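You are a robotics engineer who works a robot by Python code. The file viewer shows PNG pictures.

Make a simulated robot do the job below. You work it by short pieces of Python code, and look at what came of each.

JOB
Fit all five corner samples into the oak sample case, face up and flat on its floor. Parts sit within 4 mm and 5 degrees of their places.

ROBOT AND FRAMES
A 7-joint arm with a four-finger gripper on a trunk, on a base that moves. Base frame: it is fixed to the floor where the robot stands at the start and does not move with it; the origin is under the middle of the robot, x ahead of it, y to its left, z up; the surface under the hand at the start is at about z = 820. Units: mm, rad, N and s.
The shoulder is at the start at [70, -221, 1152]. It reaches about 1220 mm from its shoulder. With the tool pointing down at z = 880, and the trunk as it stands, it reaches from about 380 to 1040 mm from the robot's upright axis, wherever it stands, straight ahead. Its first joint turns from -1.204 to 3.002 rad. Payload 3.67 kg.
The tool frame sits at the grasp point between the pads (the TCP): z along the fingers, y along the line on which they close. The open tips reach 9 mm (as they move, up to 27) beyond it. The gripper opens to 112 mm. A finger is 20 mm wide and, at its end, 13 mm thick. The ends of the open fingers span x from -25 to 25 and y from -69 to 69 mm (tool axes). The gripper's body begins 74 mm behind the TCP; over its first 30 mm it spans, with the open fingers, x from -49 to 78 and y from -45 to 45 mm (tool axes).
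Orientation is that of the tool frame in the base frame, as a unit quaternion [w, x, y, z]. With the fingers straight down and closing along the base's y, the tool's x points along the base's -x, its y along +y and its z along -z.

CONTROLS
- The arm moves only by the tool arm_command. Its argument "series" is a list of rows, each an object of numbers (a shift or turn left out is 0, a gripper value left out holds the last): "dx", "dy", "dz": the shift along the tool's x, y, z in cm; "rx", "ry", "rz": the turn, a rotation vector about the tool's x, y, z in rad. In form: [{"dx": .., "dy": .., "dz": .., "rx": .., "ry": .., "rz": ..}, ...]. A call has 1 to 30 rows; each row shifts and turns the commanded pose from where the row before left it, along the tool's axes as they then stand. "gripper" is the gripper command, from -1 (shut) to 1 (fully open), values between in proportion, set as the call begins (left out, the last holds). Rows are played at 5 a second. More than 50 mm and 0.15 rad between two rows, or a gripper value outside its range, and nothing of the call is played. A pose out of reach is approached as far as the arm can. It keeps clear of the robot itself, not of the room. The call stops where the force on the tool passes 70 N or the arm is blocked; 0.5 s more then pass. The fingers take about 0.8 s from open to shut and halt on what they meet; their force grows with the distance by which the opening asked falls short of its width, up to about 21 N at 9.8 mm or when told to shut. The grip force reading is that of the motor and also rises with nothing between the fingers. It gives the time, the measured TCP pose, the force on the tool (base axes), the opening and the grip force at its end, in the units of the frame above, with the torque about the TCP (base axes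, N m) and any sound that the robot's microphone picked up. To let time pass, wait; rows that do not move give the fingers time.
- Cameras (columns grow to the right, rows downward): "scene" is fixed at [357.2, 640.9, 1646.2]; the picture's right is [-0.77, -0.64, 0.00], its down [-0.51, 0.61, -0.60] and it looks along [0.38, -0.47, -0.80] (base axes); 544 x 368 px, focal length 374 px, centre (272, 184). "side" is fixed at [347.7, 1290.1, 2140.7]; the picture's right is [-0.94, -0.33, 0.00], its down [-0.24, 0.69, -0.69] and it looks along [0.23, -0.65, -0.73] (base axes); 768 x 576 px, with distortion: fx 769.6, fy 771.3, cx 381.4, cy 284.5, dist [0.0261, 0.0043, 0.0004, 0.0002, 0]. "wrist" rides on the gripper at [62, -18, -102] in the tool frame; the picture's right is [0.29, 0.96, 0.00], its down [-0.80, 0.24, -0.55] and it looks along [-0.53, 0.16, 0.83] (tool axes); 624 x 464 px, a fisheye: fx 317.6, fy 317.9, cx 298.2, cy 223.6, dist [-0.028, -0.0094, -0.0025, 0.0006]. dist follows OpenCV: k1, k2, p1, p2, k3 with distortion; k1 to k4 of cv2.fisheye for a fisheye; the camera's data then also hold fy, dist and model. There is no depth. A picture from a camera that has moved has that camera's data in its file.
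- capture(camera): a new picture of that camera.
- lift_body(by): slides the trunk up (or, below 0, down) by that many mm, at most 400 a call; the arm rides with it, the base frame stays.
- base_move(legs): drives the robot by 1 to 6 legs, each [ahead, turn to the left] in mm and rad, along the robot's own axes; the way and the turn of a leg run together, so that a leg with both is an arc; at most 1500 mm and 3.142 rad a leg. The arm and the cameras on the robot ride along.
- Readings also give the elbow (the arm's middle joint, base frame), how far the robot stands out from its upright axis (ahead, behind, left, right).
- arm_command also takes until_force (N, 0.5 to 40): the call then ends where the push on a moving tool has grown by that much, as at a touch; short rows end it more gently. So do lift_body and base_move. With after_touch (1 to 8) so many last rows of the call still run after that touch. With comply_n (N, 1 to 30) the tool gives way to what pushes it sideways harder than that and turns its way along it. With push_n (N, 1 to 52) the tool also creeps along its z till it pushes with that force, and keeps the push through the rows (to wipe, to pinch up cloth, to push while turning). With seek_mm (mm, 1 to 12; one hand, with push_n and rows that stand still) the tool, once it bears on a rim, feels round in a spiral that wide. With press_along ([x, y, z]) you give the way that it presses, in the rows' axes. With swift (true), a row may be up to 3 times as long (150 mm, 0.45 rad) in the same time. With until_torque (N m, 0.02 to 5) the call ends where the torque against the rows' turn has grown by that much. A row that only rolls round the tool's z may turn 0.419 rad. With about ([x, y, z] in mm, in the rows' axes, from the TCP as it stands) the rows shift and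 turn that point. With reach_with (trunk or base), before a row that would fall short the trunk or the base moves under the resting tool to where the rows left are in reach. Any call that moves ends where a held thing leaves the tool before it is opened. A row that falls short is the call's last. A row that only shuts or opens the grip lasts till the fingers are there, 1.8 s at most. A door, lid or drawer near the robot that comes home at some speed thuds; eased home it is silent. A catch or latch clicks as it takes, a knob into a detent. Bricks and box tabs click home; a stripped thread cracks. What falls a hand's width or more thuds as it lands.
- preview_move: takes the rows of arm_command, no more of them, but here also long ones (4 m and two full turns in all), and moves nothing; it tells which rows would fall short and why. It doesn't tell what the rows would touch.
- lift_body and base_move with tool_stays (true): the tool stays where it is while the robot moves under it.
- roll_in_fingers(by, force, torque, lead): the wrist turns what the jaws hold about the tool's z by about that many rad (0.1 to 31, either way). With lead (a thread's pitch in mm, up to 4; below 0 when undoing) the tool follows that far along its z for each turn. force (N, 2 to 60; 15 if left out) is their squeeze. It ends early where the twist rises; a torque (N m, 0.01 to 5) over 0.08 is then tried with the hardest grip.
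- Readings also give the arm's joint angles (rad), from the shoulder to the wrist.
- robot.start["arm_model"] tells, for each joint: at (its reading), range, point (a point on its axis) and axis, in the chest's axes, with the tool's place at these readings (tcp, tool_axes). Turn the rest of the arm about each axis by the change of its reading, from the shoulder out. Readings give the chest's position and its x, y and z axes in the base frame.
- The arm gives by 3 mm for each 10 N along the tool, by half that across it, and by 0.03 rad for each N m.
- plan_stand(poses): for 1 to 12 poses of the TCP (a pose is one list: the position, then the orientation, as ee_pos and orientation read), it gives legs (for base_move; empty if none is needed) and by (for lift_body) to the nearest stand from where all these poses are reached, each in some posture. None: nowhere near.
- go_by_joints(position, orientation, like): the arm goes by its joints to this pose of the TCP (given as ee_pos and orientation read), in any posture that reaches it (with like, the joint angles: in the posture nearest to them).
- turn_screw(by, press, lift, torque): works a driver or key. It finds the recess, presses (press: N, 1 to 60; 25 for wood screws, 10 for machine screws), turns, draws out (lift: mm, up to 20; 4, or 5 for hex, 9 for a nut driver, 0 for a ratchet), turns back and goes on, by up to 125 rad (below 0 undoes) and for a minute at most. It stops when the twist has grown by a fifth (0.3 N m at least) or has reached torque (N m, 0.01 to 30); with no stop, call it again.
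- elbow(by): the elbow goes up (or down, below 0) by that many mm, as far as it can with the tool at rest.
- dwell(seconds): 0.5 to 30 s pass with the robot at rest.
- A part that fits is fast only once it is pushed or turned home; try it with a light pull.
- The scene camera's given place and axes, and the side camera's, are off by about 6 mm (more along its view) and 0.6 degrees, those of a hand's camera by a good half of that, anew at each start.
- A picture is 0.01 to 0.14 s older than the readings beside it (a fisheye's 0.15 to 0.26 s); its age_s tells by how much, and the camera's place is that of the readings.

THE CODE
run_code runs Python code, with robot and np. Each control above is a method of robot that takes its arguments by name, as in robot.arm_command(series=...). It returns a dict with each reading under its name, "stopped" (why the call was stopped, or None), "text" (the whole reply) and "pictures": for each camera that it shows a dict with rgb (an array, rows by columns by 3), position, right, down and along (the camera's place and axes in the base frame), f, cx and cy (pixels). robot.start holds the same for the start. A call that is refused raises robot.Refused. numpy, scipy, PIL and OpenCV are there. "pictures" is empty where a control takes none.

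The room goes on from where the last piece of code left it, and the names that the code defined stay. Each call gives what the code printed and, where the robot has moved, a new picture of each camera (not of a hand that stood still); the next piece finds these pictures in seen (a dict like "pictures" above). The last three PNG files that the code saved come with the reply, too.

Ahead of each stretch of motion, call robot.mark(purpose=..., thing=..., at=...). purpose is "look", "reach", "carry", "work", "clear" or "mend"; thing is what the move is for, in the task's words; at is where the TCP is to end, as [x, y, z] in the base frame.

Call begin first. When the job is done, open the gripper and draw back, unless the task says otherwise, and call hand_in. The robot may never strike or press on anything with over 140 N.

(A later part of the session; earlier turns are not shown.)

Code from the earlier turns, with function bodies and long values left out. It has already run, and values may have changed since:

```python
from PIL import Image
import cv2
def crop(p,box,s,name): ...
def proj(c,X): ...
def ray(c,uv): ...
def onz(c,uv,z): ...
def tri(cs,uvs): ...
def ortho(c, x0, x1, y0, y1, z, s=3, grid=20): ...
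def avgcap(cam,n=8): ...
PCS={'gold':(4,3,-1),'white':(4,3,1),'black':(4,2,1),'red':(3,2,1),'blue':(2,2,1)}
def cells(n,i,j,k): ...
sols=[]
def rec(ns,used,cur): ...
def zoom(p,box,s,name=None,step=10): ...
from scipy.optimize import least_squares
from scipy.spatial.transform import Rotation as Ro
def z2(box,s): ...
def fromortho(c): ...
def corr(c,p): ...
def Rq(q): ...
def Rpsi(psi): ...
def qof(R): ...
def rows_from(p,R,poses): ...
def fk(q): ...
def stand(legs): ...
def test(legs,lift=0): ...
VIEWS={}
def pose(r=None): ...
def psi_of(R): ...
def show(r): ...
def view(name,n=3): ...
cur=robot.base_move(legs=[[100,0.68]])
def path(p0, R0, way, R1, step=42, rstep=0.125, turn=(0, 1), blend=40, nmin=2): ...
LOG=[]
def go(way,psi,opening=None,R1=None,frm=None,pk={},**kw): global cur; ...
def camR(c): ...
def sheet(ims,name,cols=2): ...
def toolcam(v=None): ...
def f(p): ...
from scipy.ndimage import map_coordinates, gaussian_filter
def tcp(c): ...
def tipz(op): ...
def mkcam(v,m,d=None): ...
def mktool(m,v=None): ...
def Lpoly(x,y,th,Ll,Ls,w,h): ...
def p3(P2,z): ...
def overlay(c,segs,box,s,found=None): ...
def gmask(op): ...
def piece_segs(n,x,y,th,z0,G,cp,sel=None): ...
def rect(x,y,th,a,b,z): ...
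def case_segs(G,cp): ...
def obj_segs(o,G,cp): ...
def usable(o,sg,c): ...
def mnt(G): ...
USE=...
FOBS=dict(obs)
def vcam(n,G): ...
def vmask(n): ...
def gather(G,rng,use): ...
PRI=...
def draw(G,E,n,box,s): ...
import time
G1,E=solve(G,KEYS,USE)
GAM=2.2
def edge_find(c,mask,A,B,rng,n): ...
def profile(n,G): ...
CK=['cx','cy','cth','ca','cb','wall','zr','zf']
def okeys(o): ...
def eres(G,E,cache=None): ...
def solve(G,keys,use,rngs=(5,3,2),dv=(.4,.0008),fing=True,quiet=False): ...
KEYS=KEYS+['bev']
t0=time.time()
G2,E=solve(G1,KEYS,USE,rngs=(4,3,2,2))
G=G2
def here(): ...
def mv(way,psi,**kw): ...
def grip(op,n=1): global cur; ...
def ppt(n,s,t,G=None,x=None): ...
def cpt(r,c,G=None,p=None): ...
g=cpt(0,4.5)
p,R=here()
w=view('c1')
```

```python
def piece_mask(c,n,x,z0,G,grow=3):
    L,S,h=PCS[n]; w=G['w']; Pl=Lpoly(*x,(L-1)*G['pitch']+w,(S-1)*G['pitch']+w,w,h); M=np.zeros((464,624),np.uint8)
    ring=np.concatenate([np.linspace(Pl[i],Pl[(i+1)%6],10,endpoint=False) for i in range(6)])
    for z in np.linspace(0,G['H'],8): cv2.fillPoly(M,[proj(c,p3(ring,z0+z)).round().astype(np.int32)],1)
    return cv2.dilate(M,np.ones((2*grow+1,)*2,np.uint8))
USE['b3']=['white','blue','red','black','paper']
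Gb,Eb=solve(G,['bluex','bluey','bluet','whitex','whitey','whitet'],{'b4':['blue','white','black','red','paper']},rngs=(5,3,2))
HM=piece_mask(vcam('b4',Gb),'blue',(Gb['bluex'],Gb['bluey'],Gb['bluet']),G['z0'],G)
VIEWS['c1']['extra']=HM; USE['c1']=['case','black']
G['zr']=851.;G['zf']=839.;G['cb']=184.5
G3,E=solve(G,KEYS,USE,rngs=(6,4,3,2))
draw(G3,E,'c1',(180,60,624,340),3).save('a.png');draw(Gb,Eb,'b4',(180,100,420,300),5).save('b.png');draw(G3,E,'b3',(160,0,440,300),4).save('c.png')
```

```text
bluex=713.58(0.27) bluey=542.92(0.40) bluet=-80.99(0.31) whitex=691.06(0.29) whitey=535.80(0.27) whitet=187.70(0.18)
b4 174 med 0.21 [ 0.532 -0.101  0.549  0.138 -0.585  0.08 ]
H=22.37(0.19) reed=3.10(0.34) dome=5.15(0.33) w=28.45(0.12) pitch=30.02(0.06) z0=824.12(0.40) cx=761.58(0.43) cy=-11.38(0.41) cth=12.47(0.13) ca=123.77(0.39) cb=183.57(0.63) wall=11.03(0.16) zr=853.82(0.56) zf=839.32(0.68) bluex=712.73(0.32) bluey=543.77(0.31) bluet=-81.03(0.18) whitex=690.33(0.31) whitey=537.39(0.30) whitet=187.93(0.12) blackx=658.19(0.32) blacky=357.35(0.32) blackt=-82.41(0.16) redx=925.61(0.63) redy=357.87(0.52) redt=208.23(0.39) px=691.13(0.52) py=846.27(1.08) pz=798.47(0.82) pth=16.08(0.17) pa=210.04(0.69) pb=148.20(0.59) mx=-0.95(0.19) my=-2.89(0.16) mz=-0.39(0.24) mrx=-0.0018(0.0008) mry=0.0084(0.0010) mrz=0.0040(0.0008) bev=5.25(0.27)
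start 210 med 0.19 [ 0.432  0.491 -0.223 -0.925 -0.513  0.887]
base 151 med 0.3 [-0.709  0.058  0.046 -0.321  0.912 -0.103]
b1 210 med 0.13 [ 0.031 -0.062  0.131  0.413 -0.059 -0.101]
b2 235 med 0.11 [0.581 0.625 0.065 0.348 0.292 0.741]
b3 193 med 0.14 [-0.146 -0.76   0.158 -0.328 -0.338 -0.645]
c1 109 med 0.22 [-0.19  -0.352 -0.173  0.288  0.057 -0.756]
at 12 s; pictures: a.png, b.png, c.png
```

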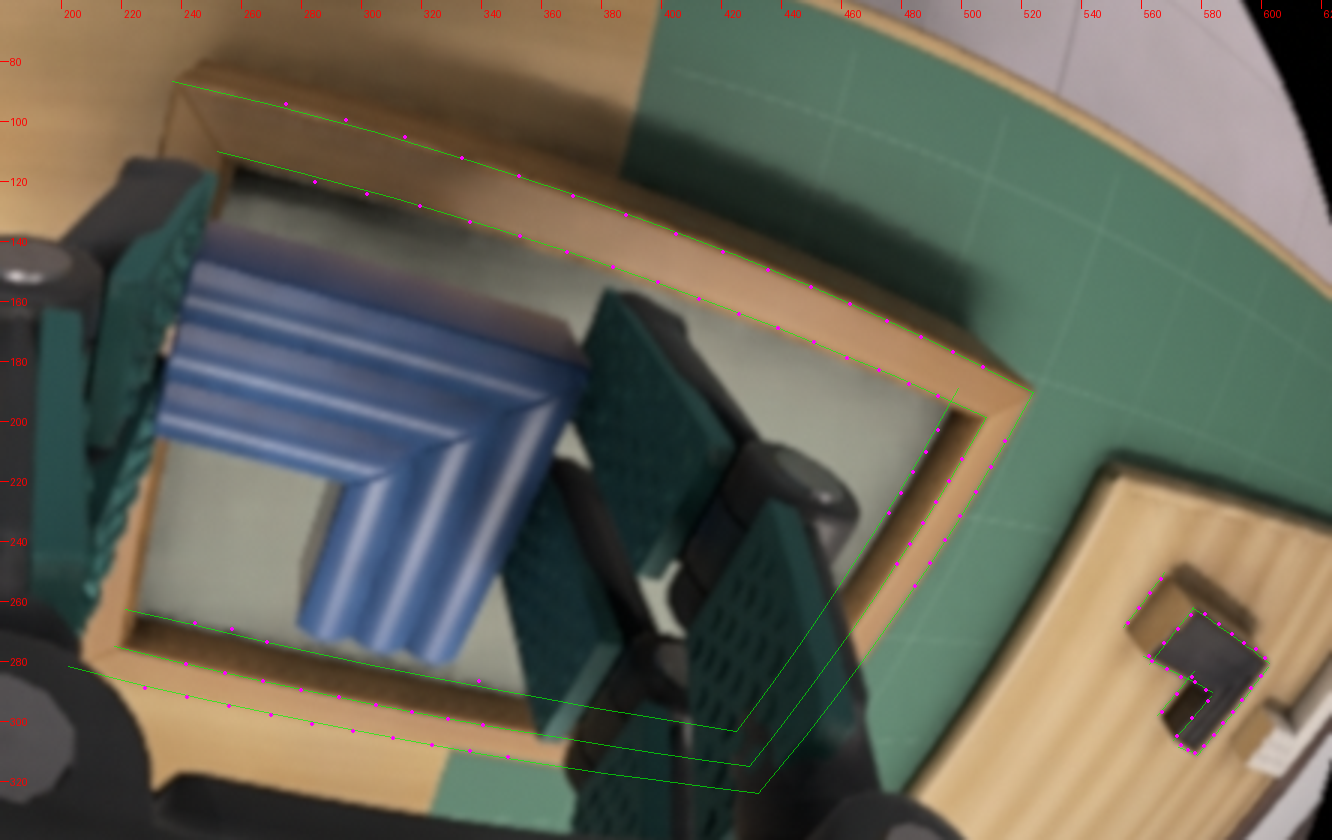

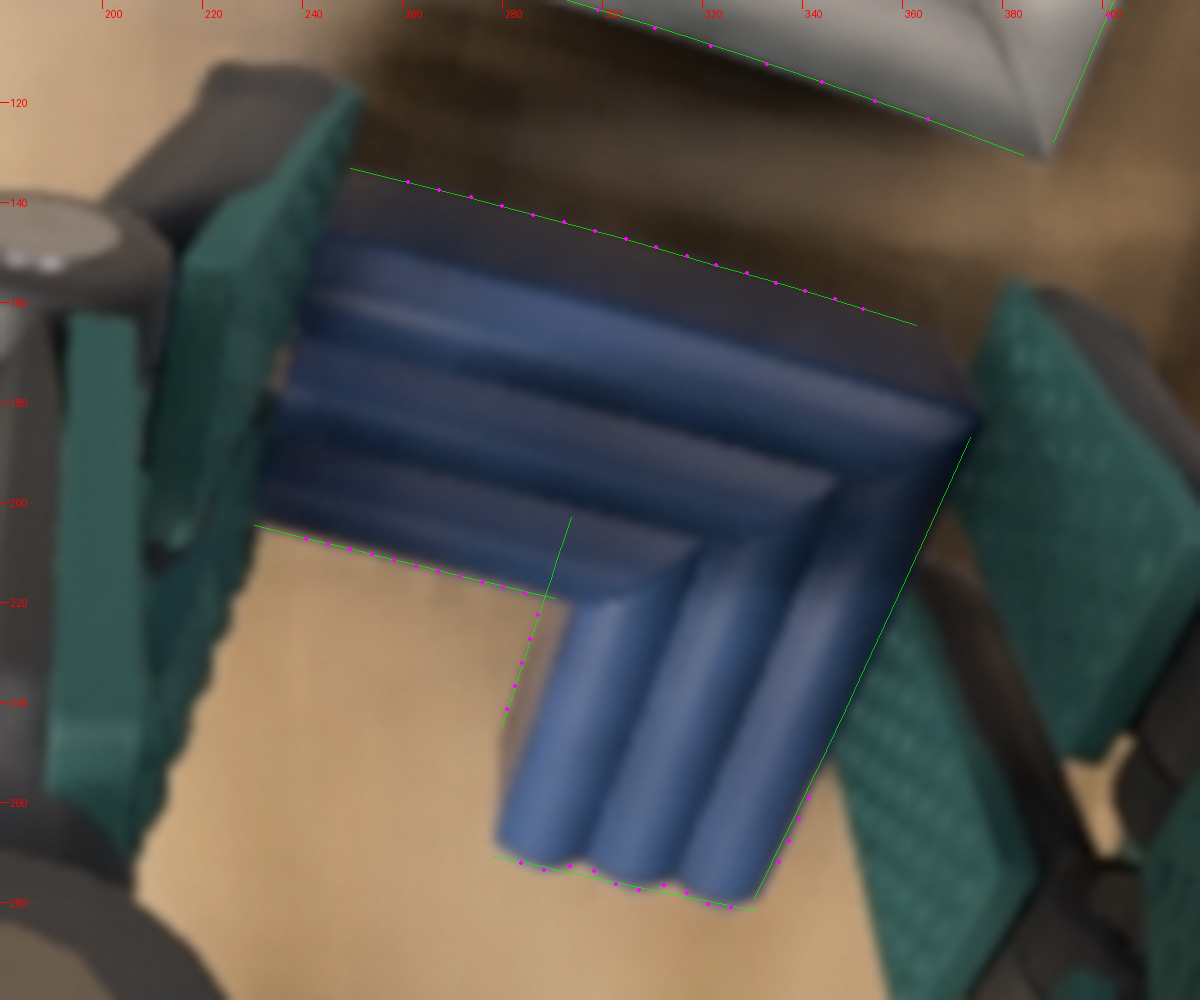

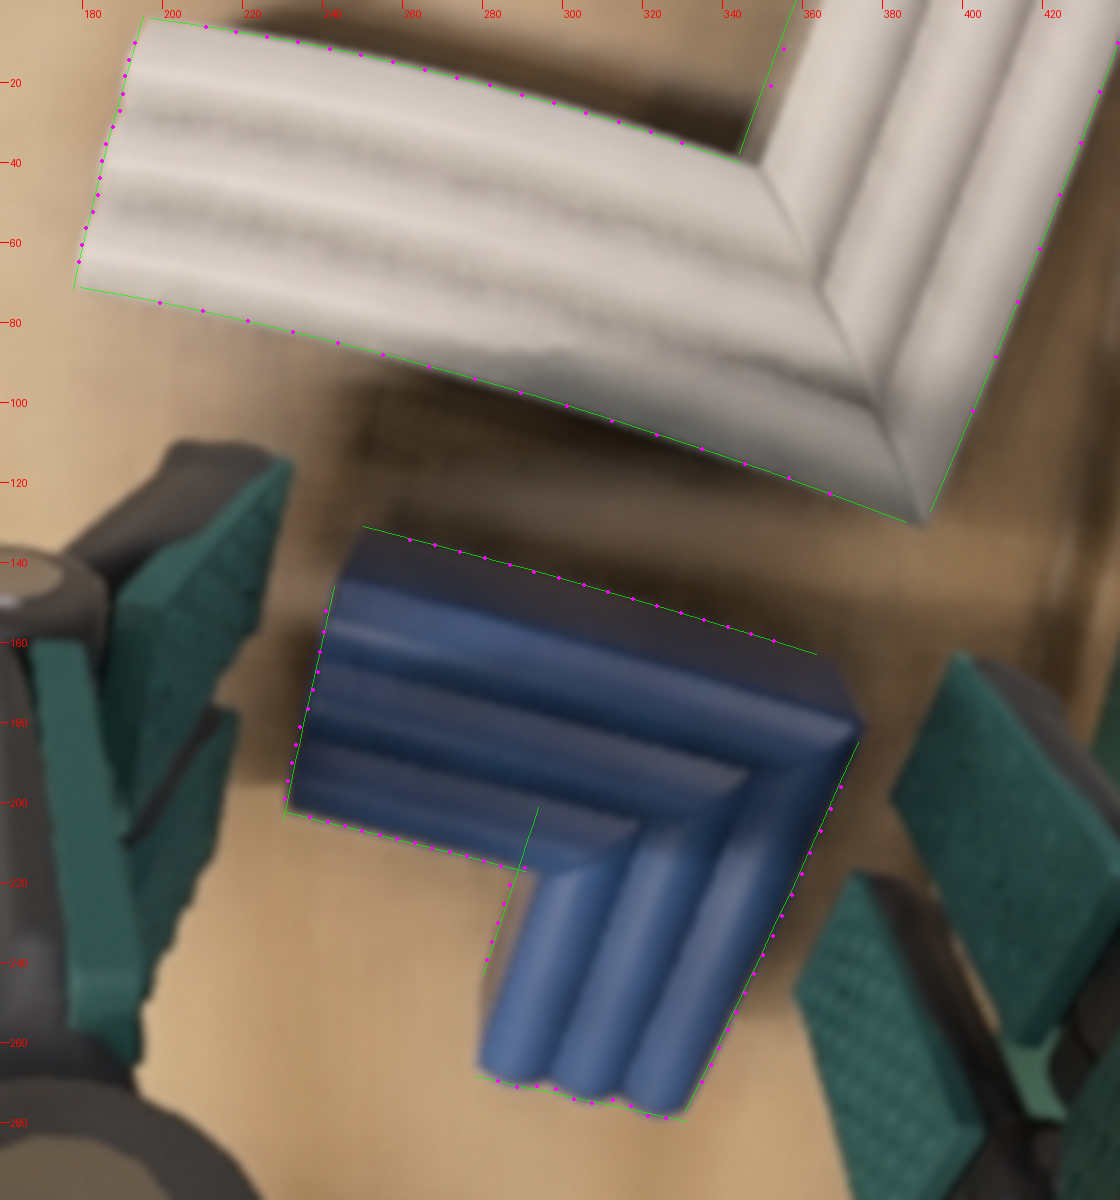

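```python
DV=(.8,.001)
G,E=solve(G3,KEYS,USE,rngs=(3,2),dv=DV); MNT=mnt(G)
def vtcp(n,G):
    p,R=tcp(VIEWS[n]); d=np.array([G.get(n+'_%d'%i,0.) for i in range(6)]); return p+d[:3],Ro.from_rotvec(d[3:]).as_matrix()@R
def held_fit(vn,n,x0,hz,rngs=(4,2,2),freez=False,skip=(),useM=True):
    # pose of the held piece in a frame fixed to the tool (x=-tool x, y=tool y, z up, origin TCP)
    v=VIEWS[vn]; c=mktool(mnt(G),v); F=np.diag([-1.,1,-1])
    for k in('position','right','down','along'): c[k]=F@c[k]
    M=gmask(v['open']); x=np.r_[x0,hz].astype(float)
    for rng in rngs:
        sg=piece_segs(n,*x,G,c['position']); EE=[]
        for k in usable(n,sg,c):
            if k in skip: continue
            A,B,_=sg[k]; fnd=edge_find(c,M,A,B,rng,int(np.clip(np.linalg.norm(proj(c,A)-proj(c,B))/5,3,20)))
            if len(fnd)>=2: EE.append((k,np.array([e[0] for e in fnd]),np.array([e[1] for e in fnd]),np.array([e[2] for e in fnd])))
        def f(y):
            sg=piece_segs(n,*y,G,c['position'])
            return np.concatenate([((proj(c,sg[k][0]+t[:,None]*(sg[k][1]-sg[k][0]))-uv)*nr).sum(1)*np.sqrt(min(1,6/len(t))) for k,t,uv,nr in EE]+[(y[:3]-x0)*.1,[(y[3]-hz)*(.2 if freez else 20)]])
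        o=least_squares(f,x,loss='soft_l1',f_scale=.4); x=o.x
    sg=piece_segs(n,*x,G,c['position'])
    print('held',n,x.round(2),{k:round(float(np.median(((proj(c,sg[k][0]+t[:,None]*(sg[k][1]-sg[k][0]))-uv)*nr).sum(1))),2) for k,t,uv,nr in EE})
    return x,c,[sg[e[0]][:2] for e in EE],[tuple(u) for e in EE for u in e[2]]
def in_hand(n,G,vn):
    p,R=vtcp(vn,G); F=R@np.diag([-1.,1,-1]); c=F.T@(np.array([G[n+'x'],G[n+'y'],G['z0']])-p)
    return np.array([c[0],c[1],G[n+'t']-psi_of(R),c[2]])
Gb,Eb=solve(G,['bluex','bluey','bluet'],{'b4':['blue','white','black','red','paper']},rngs=(4,2,2),dv=DV)
h0=in_hand('blue',Gb,'b4'); print(h0)
held_fit('b4','blue',h0[:3],h0[3]); held_fit('c1','blue',h0[:3],h0[3],freez=True)
HP,c,sg,fd=held_fit('c1','blue',h0[:3],h0[3]); overlay(c,sg,(180,100,420,300),5,fd).save('a.png')
OFF={'gold':(-.8,.9),'red':(-.4,.3),'blue':(-.8,-.3),'white':(.9,-.9),'black':(.25,0)}
SOL=sols[0]
def case_axes(G):
    t=np.radians(G['cth']); e1=np.array([np.cos(t),np.sin(t)]); return e1,np.array([-e1[1],e1[0]])
def target(n,G,off=None):
    i,j,k=SOL[n]; e1,e2=case_axes(G); off=OFF[n] if off is None else off; th=G['cth']+90*k; h=PCS[n][2]
    a=np.array([np.cos(np.radians(th)),np.sin(np.radians(th))]);b=h*np.array([-a[1],a[0]])
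    c=np.array([G['cx'],G['cy']])+e1*((i-1.5)*G['pitch']+off[0])+e2*((j-2.5)*G['pitch']+off[1])-(a+b)*G['w']/2
    return np.array([c[0],c[1],th])
def wrap(a): return (a+180)%360-180
def tcp_for(n,G,hp,off=None):
    t=target(n,G,off); psi=wrap(t[2]-hp[2]); Rz=Ro.from_euler('z',psi,degrees=True).as_matrix()[:2,:2]
    return t[:2]-Rz@hp[:2],psi
print(tcp_for('blue',G,HP),vtcp('c1',G)[0])
```

```text
H=22.37(0.19) reed=3.17(0.34) dome=5.12(0.34) w=28.45(0.13) pitch=30.01(0.07) z0=824.18(0.57) cx=761.88(0.63) cy=-10.91(0.61) cth=12.48(0.14) ca=124.23(0.42) cb=183.77(0.67) wall=11.04(0.16) zr=853.10(0.69) zf=838.68(0.78) bluex=712.81(0.50) bluey=543.58(0.51) bluet=-81.00(0.18) whitex=690.44(0.48) whitey=537.22(0.50) whitet=187.92(0.13) blackx=658.28(0.45) blacky=357.22(0.45) blackt=-82.45(0.18) redx=925.71(0.83) redy=357.63(0.66) redt=208.18(0.39) px=691.37(0.78) py=846.73(1.38) pz=797.86(1.04) pth=16.07(0.18) pa=210.40(0.80) pb=148.34(0.66) mx=-0.93(0.21) my=-2.81(0.20) mz=-0.43(0.25) mrx=-0.0012(0.0011) mry=0.0084(0.0013) mrz=0.0043(0.0012) bev=5.25(0.27)
start 210 med 0.15 [ 0.677  1.203 -0.628 -0.97  -0.485  1.077]
base 152 med 0.28 [-1.298  0.081  0.646 -0.796  0.51  -0.171]
b1 210 med 0.12 [ 0.121 -0.173  0.102  0.645 -0.047 -0.017]
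b2 235 med 0.1 [ 0.73   0.508 -0.01   0.341  0.503  0.888]
b3 196 med 0.13 [-0.018 -0.943  0.086 -0.471 -0.45  -0.841]
c1 108 med 0.2 [-0.211 -0.677 -0.163  0.834  0.203 -0.933]
bluex=713.09(0.18) bluey=544.36(0.32) bluet=-81.07(0.31)
b4 171 med 0.14 [ 0.095  1.176  0.576 -0.846 -1.209 -0.711]
[-13.754  29.134 -90.038 -37.094]
held blue [-13.72  29.41 -90.05 -37.09] {'loB': -0.11, 'liT': 0.08, 'soT': 0.46, 'siB': -0.67, 'seT': 0.18}
held blue [-13.63  29.56 -90.41 -36.53] {'loB': 0.09, 'liT': -0.16, 'soT': 0.27, 'siB': -0.22, 'seT': -0.18}
held blue [-13.29  29.77 -90.48 -37.09] {'loB': -0.12, 'liT': -0.05, 'soT': 0.42, 'siB': -0.34, 'seT': 0.08}
(array([729.61 , -80.261]), np.float64(12.965392384345023)) [730.986 -78.55  918.359]
at 12 s; pictures: a.png
```

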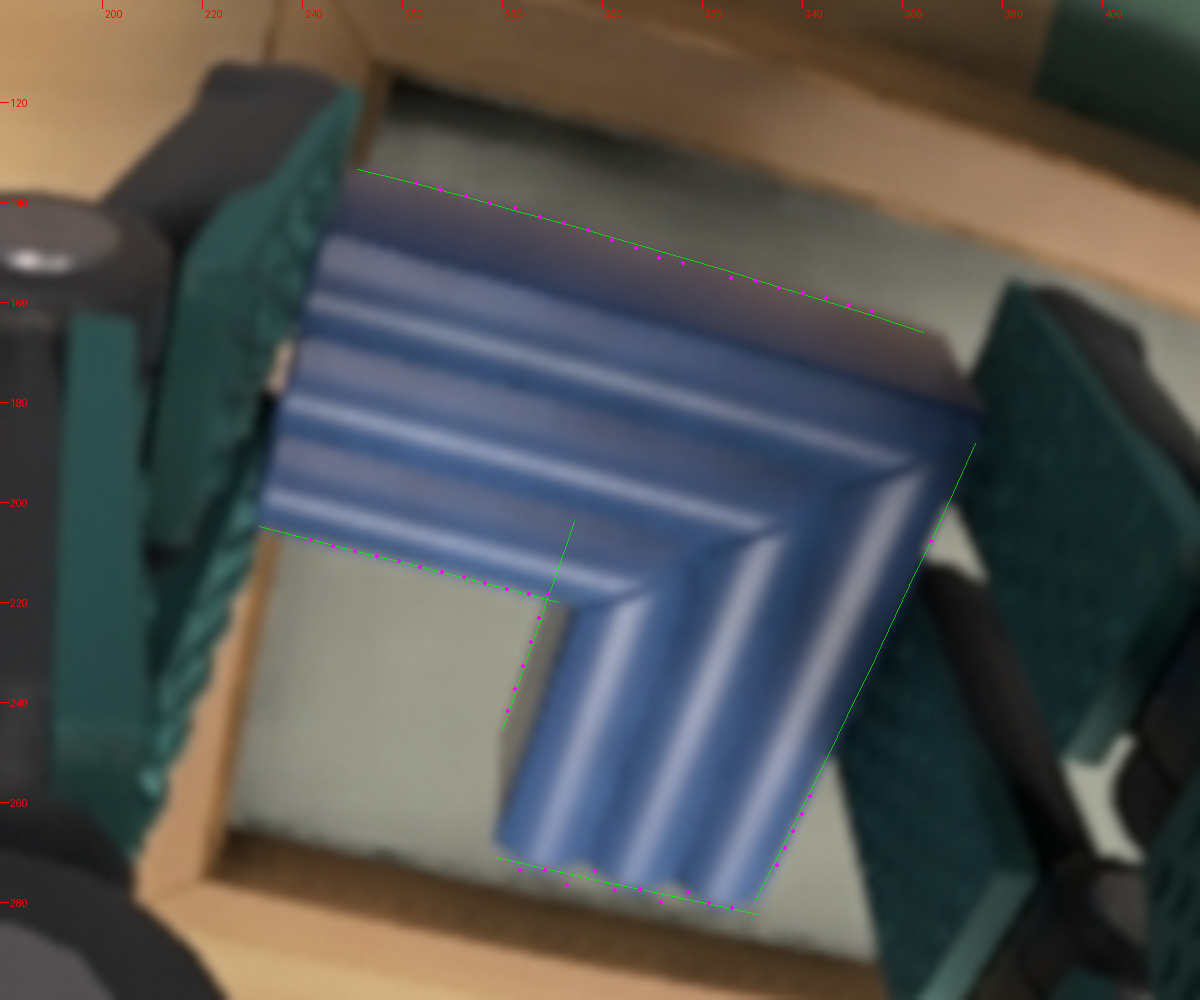

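```python
HP=np.array([-13.6,29.3,-90.08,-37.0])
xy,psi=tcp_for('blue',G,HP)
go([[xy[0],xy[1],894.2]],psi,frm=vtcp('c1',G),pk=dict(nmin=3))
w=view('c2'); w['extra']=HM; USE['c2']=['case','black']
G,E=solve(G,KEYS,USE,rngs=(4,3,2),dv=DV)
def report(n,vn,hp):
    p,R=vtcp(vn,G); xy,psi=tcp_for(n,G,hp); e1,e2=case_axes(G); F=R@np.diag([-1.,1,-1])
    b=p+F@[0,0,hp[3]]; d=b[:2]-xy
    print('err e1 %.2f e2 %.2f psi %.2f  bottom above rim %.2f floor %.2f tilt'%(d@e1,d@e2,wrap(psi_of(R)-psi),b[2]-G['zr'],b[2]-G['zf']),R[:2,2].round(4),'tcp',p)
report('blue','c2',HP)
draw(G,E,'c2',(180,60,624,360),3).save('a.png')
```

```text
t 13.1 pos [728.8 -81.4 895.9] psi 12.86 z [-0.001  0.006 -1.   ] F [0.0, -1.0, 0.6] T [0.06, -0.01, 0.02] open 58.8 grip 20.7 stop None q [2.745, 0.408, -0.525, 2.367, -0.489, -0.258, 0.281]
c2 cam in tool [  60.458  -16.956 -103.344] [-0.528  0.158  0.834] [0.287 0.958 0.   ]
H=22.21(0.18) reed=3.05(0.33) dome=4.96(0.34) w=28.48(0.12) pitch=30.02(0.06) z0=824.03(0.52) cx=762.18(0.53) cy=-10.92(0.56) cth=12.66(0.11) ca=124.29(0.38) cb=183.80(0.65) wall=11.06(0.13) zr=852.70(0.59) zf=838.71(0.63) bluex=712.87(0.50) bluey=543.75(0.50) bluet=-81.04(0.18) whitex=690.47(0.48) whitey=537.35(0.49) whitet=187.93(0.12) blackx=658.28(0.43) blacky=357.27(0.44) blackt=-82.42(0.16) redx=925.81(0.79) redy=357.76(0.64) redt=208.14(0.40) px=691.38(0.77) py=847.06(1.36) pz=797.79(1.02) pth=16.09(0.18) pa=210.55(0.79) pb=148.50(0.65) mx=-0.90(0.21) my=-2.88(0.19) mz=-0.39(0.25) mrx=-0.0017(0.0010) mry=0.0081(0.0013) mrz=0.0042(0.0010) bev=5.17(0.25)
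start 210 med 0.15 [ 0.742  1.036 -0.826 -1.126 -0.431  1.221]
base 153 med 0.29 [-1.287 -0.002  0.607 -0.83   0.515 -0.165]
b1 208 med 0.12 [ 0.101 -0.136  0.051  0.572 -0.087  0.081]
b2 237 med 0.1 [ 0.731  0.603 -0.096  0.253  0.449  0.874]
b3 195 med 0.13 [-0.002 -0.832 -0.011 -0.59  -0.463 -0.816]
c1 109 med 0.22 [ 0.006 -1.033 -0.335  0.645  0.111 -0.647]
c2 98 med 0.28 [-0.291  0.364  0.643  0.688  0.175 -0.566]
err e1 -1.09 e2 -0.06 psi 0.06  bottom above rim 6.15 floor 20.14 tilt [-0.004  0.004] tcp [729.191 -80.449 895.847]
at 13 s; pictures: scene, wrist, side, a.png
```

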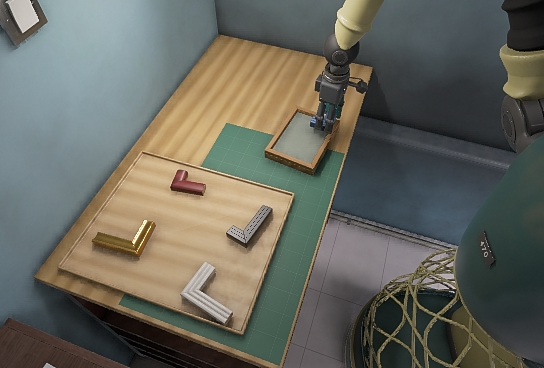

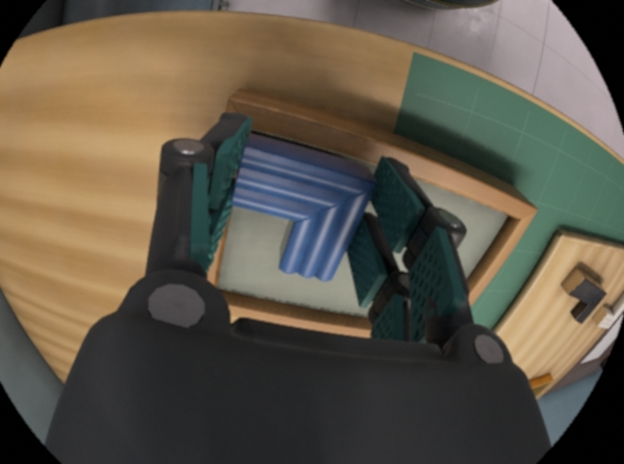

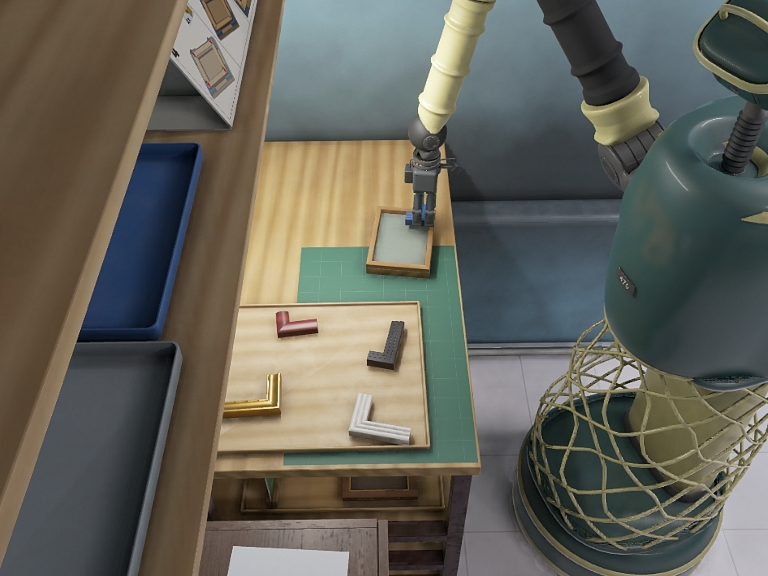

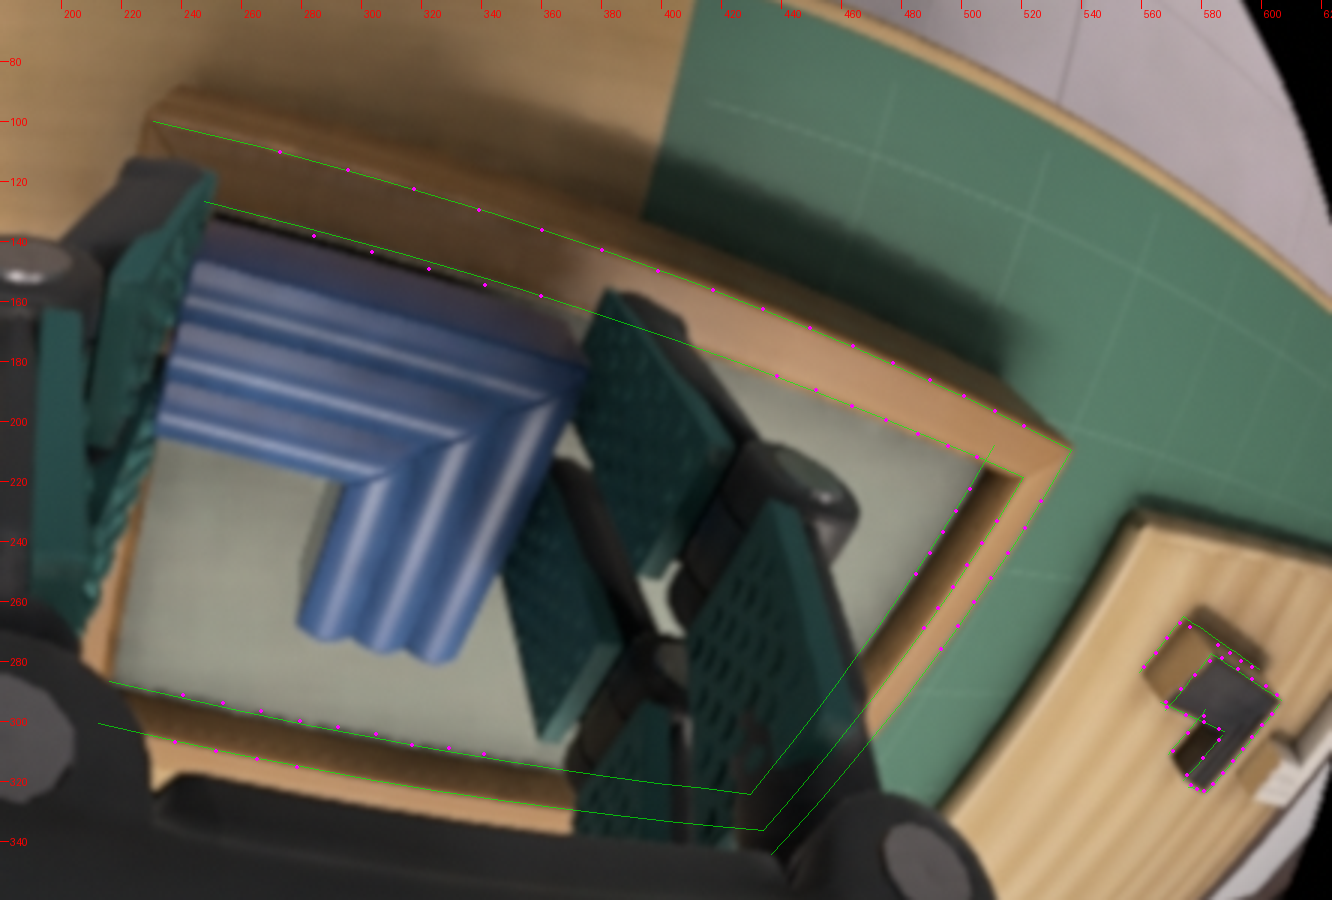

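```python
def integ(p,R,rows):
    p=p.copy()
    for r in rows:
        p=p+R@np.array([r.get(k,0) for k in('dx','dy','dz')])*10; R=R@Ro.from_rotvec([r.get(k,0) for k in('rx','ry','rz')]).as_matrix()
    return p,R
p,R=vtcp('base',G)
for (rows,kw,r),vn in zip(LOG,['b1','b2','b3','c1','c2']):
    p,R=integ(p,R,rows); q,Q=vtcp(vn,G); print(vn,'meas-cmd',(q-p).round(2),'rot',(Ro.from_matrix(Q@R.T).as_rotvec()*1e3).round(1),'cmd tilt',R[:2,2].round(4),'ee-meas',(r['ee_pos']-q).round(1))
CMD=(p,R)
```

```text
b1 meas-cmd [-0.23  0.44 -2.17] rot [2.3 2.4 2.1] cmd tilt [-0.001 -0.001] ee-meas [ 0.  -1.3 -0.1]
b2 meas-cmd [ 0.74  0.22 -0.32] rot [ 0.5 -1.   3.6] cmd tilt [ 0.003 -0.003] ee-meas [-0.1  1.4  0. ]
b3 meas-cmd [0.66 0.21 0.08] rot [-2.2 -4.7  0.3] cmd tilt [-0.001 -0.   ] ee-meas [-0.9  0.5 -0.3]
c1 meas-cmd [ 0.99  1.06 -2.5 ] rot [ 0.1 -4.8 -0.5] cmd tilt [ 0.001 -0.003] ee-meas [-1.2  0.2 -0.1]
c2 meas-cmd [ 0.44  0.85 -0.69] rot [ 4.3 -1.   3.3] cmd tilt [-0.005 -0.   ] ee-meas [-0.4 -1.   0.1]
at 13 s; pictures: none, as the robot has not moved
```

```python
def lower(n,vn,hp,dzs,force=4,fix=True,tilt=0.,**kw):
    global cur
    p,R=vtcp(vn,G); xy,psi=tcp_for(n,G,hp); F=R@np.diag([-1.,1,-1]); b=p+F@[0,0,hp[3]]
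    d=np.r_[xy-b[:2],0] if fix else np.zeros(3); R1=Ro.from_euler('z',wrap(psi-psi_of(R)) if fix else 0,degrees=True).as_matrix()@R
    if tilt: R1=Ro.from_rotvec(tilt*np.cross(R1[:,2],[0,0,-1.])).as_matrix()@R1
    d=d-((R1-R)@[0,0,-hp[3]])*[1,1,0]
    poses=[(p+d-[0,0,z],R1) for z in np.cumsum(dzs)]; rows=rows_from(p,R,poses)
    cur=robot.arm_command(series=rows,until_force=force,**kw); show(cur); LOG.append((rows,kw,{k:v for k,v in cur.items() if k!='pictures'}))
lower('blue','c2',HP,[3,5,4,2.5,1.7,1.2,.8])
print(cur['text'])
w=view('c3'); w['extra']=HM; USE['c3']=['case','black']
G,E=solve(G,KEYS,USE,rngs=(4,3,2),dv=DV,quiet=True); report('blue','c3',HP)
held_fit('c3','blue',HP[:3],HP[3],freez=True,skip=('loB',))
draw(G,E,'c3',(180,60,624,360),3).save('a.png')
```

```text
t 14.9 pos [731.3 -80.5 880.9] psi 12.63 z [-0.     0.004 -1.   ] F [-0.4, 0.0, 1.0] T [-0.06, -0.05, -0.03] open 58.8 grip 21.3 stop stopped in row 7: the force on the tool changed by as much as was asked; the commanded pose now lies on the row's line, as far along as the tool got q [2.7, 0.414, -0.515, 2.36, -0.489, -0.222, 0.284]
time: 14.9
ee_pos: [731.3, -80.5, 880.9]
orientation: [0.0, -0.11, 0.994, 0.002]
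ft_force: [-0.4, 0.0, 1.0]
torque: [-0.06, -0.05, -0.03]
opening: 58.8
finger_force: 21.3
joint angles: [2.7, 0.414, -0.515, 2.36, -0.489, -0.222, 0.284]
elbow: [601.4, -134.0, 1561.4]
joints allow a turn about the tool's z of: [4.363, -4.014]
trunk travel left (down, up): [-600.0, 240.0]
robot x, y, heading: [90.3, 31.1, 0.673]
stands out: [489.0, 280.0, 300.0, 550.0]
chest position: [91.2, 31.3, 1152.5]
chest axes: [[0.784, 0.6208, -0.0001], [-0.6208, 0.784, 0.0004], [0.0003, -0.0002, 1.0]]
stopped in row 7: the force on the tool changed by as much as was asked; the commanded pose now lies on the row's line, as far along as the tool got
c3 cam in tool [  61.769  -17.512 -102.098] [-0.53   0.16   0.833] [ 0.29   0.957 -0.   ]
H=22.10(0.18) reed=2.83(0.33) dome=4.88(0.32) w=28.41(0.12) pitch=30.04(0.06) z0=823.96(0.49) cx=762.31(0.47) cy=-11.01(0.57) cth=12.61(0.09) ca=124.21(0.36) cb=184.50(0.75) wall=11.15(0.11) zr=852.08(0.54) zf=838.29(0.57) bluex=712.91(0.49) bluey=543.87(0.49) bluet=-81.05(0.18) whitex=690.45(0.47) whitey=537.44(0.48) whitet=187.95(0.12) blackx=658.44(0.41) blacky=357.47(0.43) blackt=-82.42(0.15) redx=925.72(0.76) redy=358.11(0.62) redt=208.22(0.40) px=691.27(0.76) py=847.25(1.35) pz=797.93(1.01) pth=16.12(0.18) pa=210.60(0.79) pb=148.64(0.65) mx=-0.87(0.21) my=-3.00(0.18) mz=-0.35(0.25) mrx=-0.0023(0.0010) mry=0.0078(0.0012) mrz=0.0037(0.0010) bev=5.09(0.23)
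err e1 0.55 e2 -0.31 psi 0.10  bottom above rim -8.69 floor 5.10 tilt [-0.001  0.003] tcp [730.841 -80.409 880.393]
held blue [-14.07  29.34 -90.08 -36.35] {'liT': 0.04, 'soT': 0.03, 'siB': -0.19, 'seT': 0.11}
at 15 s; pictures: scene, wrist, side, a.png
```

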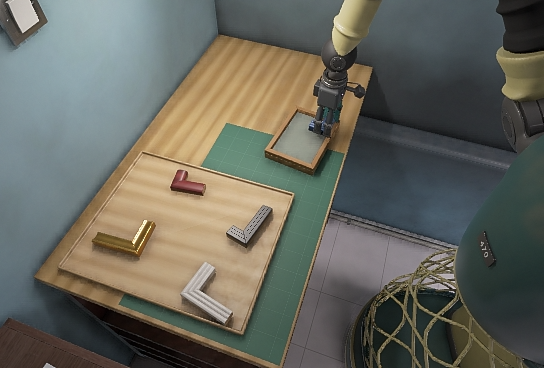

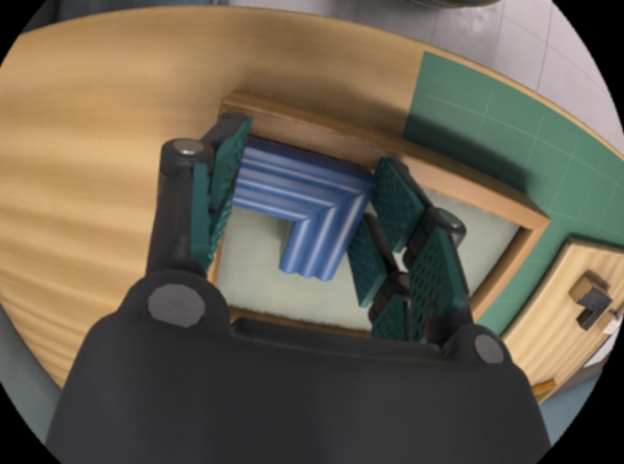

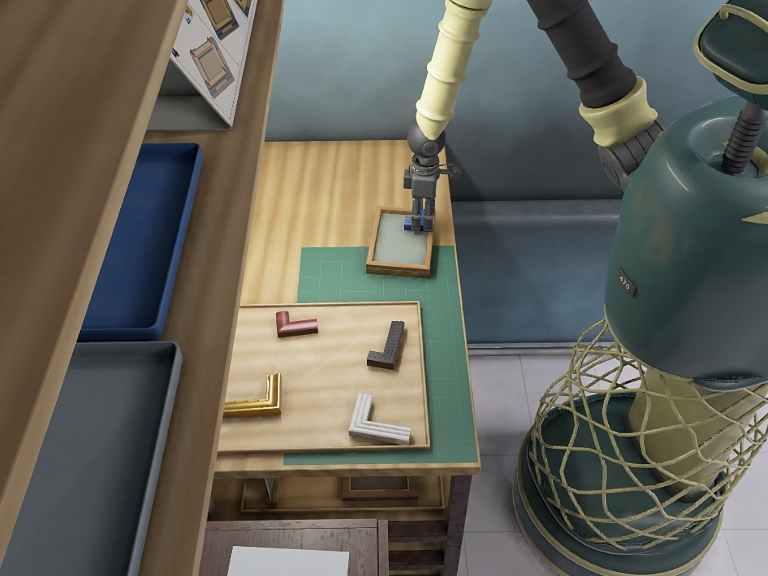

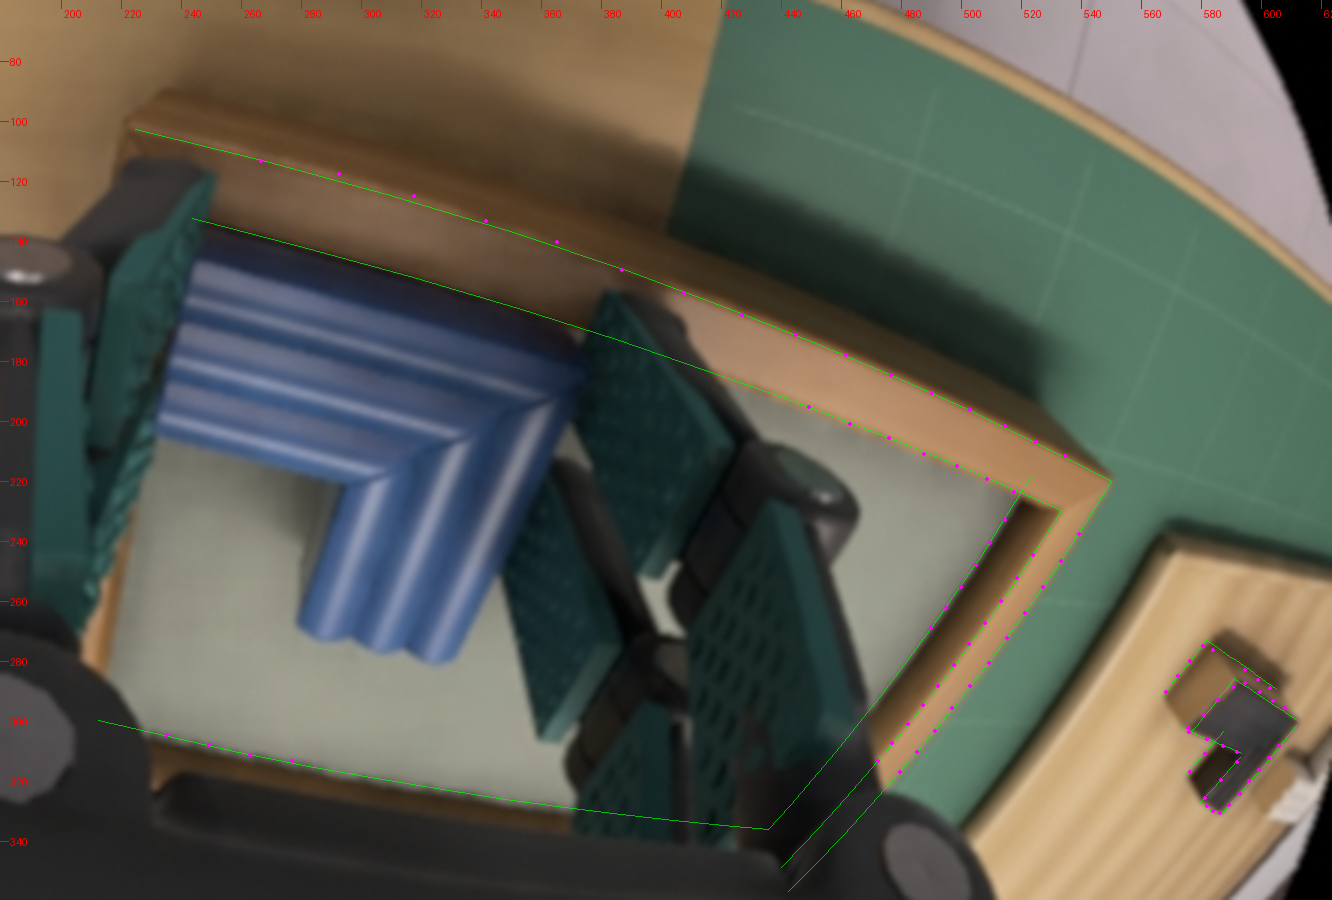

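```python
robot.mark(purpose='clear',thing='blue corner sample',at=[731,-80,925])
grip(68)
w=view('c4')
sheet([zoom(VIEWS['c3'],(180,90,430,340),3),zoom(VIEWS['c4'],(180,90,430,340),3)],'a.png')
hp,c,sg,fd=held_fit('c4','blue',HP[:3],HP[3]-3,freez=True,skip=('loB',),rngs=(8,4,2,2)); overlay(c,sg,(180,100,420,300),5,fd).save('b.png')
```

```text
t 16.4 pos [729.8 -80.6 879.6] psi 12.63 z [-0.002  0.004 -1.   ] F [0.4, 1.0, -0.9] T [0.0, 0.03, 0.0] open 67.9 grip 0.1 stop None q [2.702, 0.414, -0.517, 2.361, -0.489, -0.222, 0.284]
c4 cam in tool [  60.695  -18.179 -103.783] [-0.53   0.16   0.833] [0.29  0.957 0.   ]
held blue [-15.68  29.19 -91.98 -38.18] {'liT': -0.42, 'leT': 0.13, 'soT': -0.31, 'siB': 0.0, 'seT': 1.46}
at 16 s; pictures: scene, wrist, side, a.png, b.png
```

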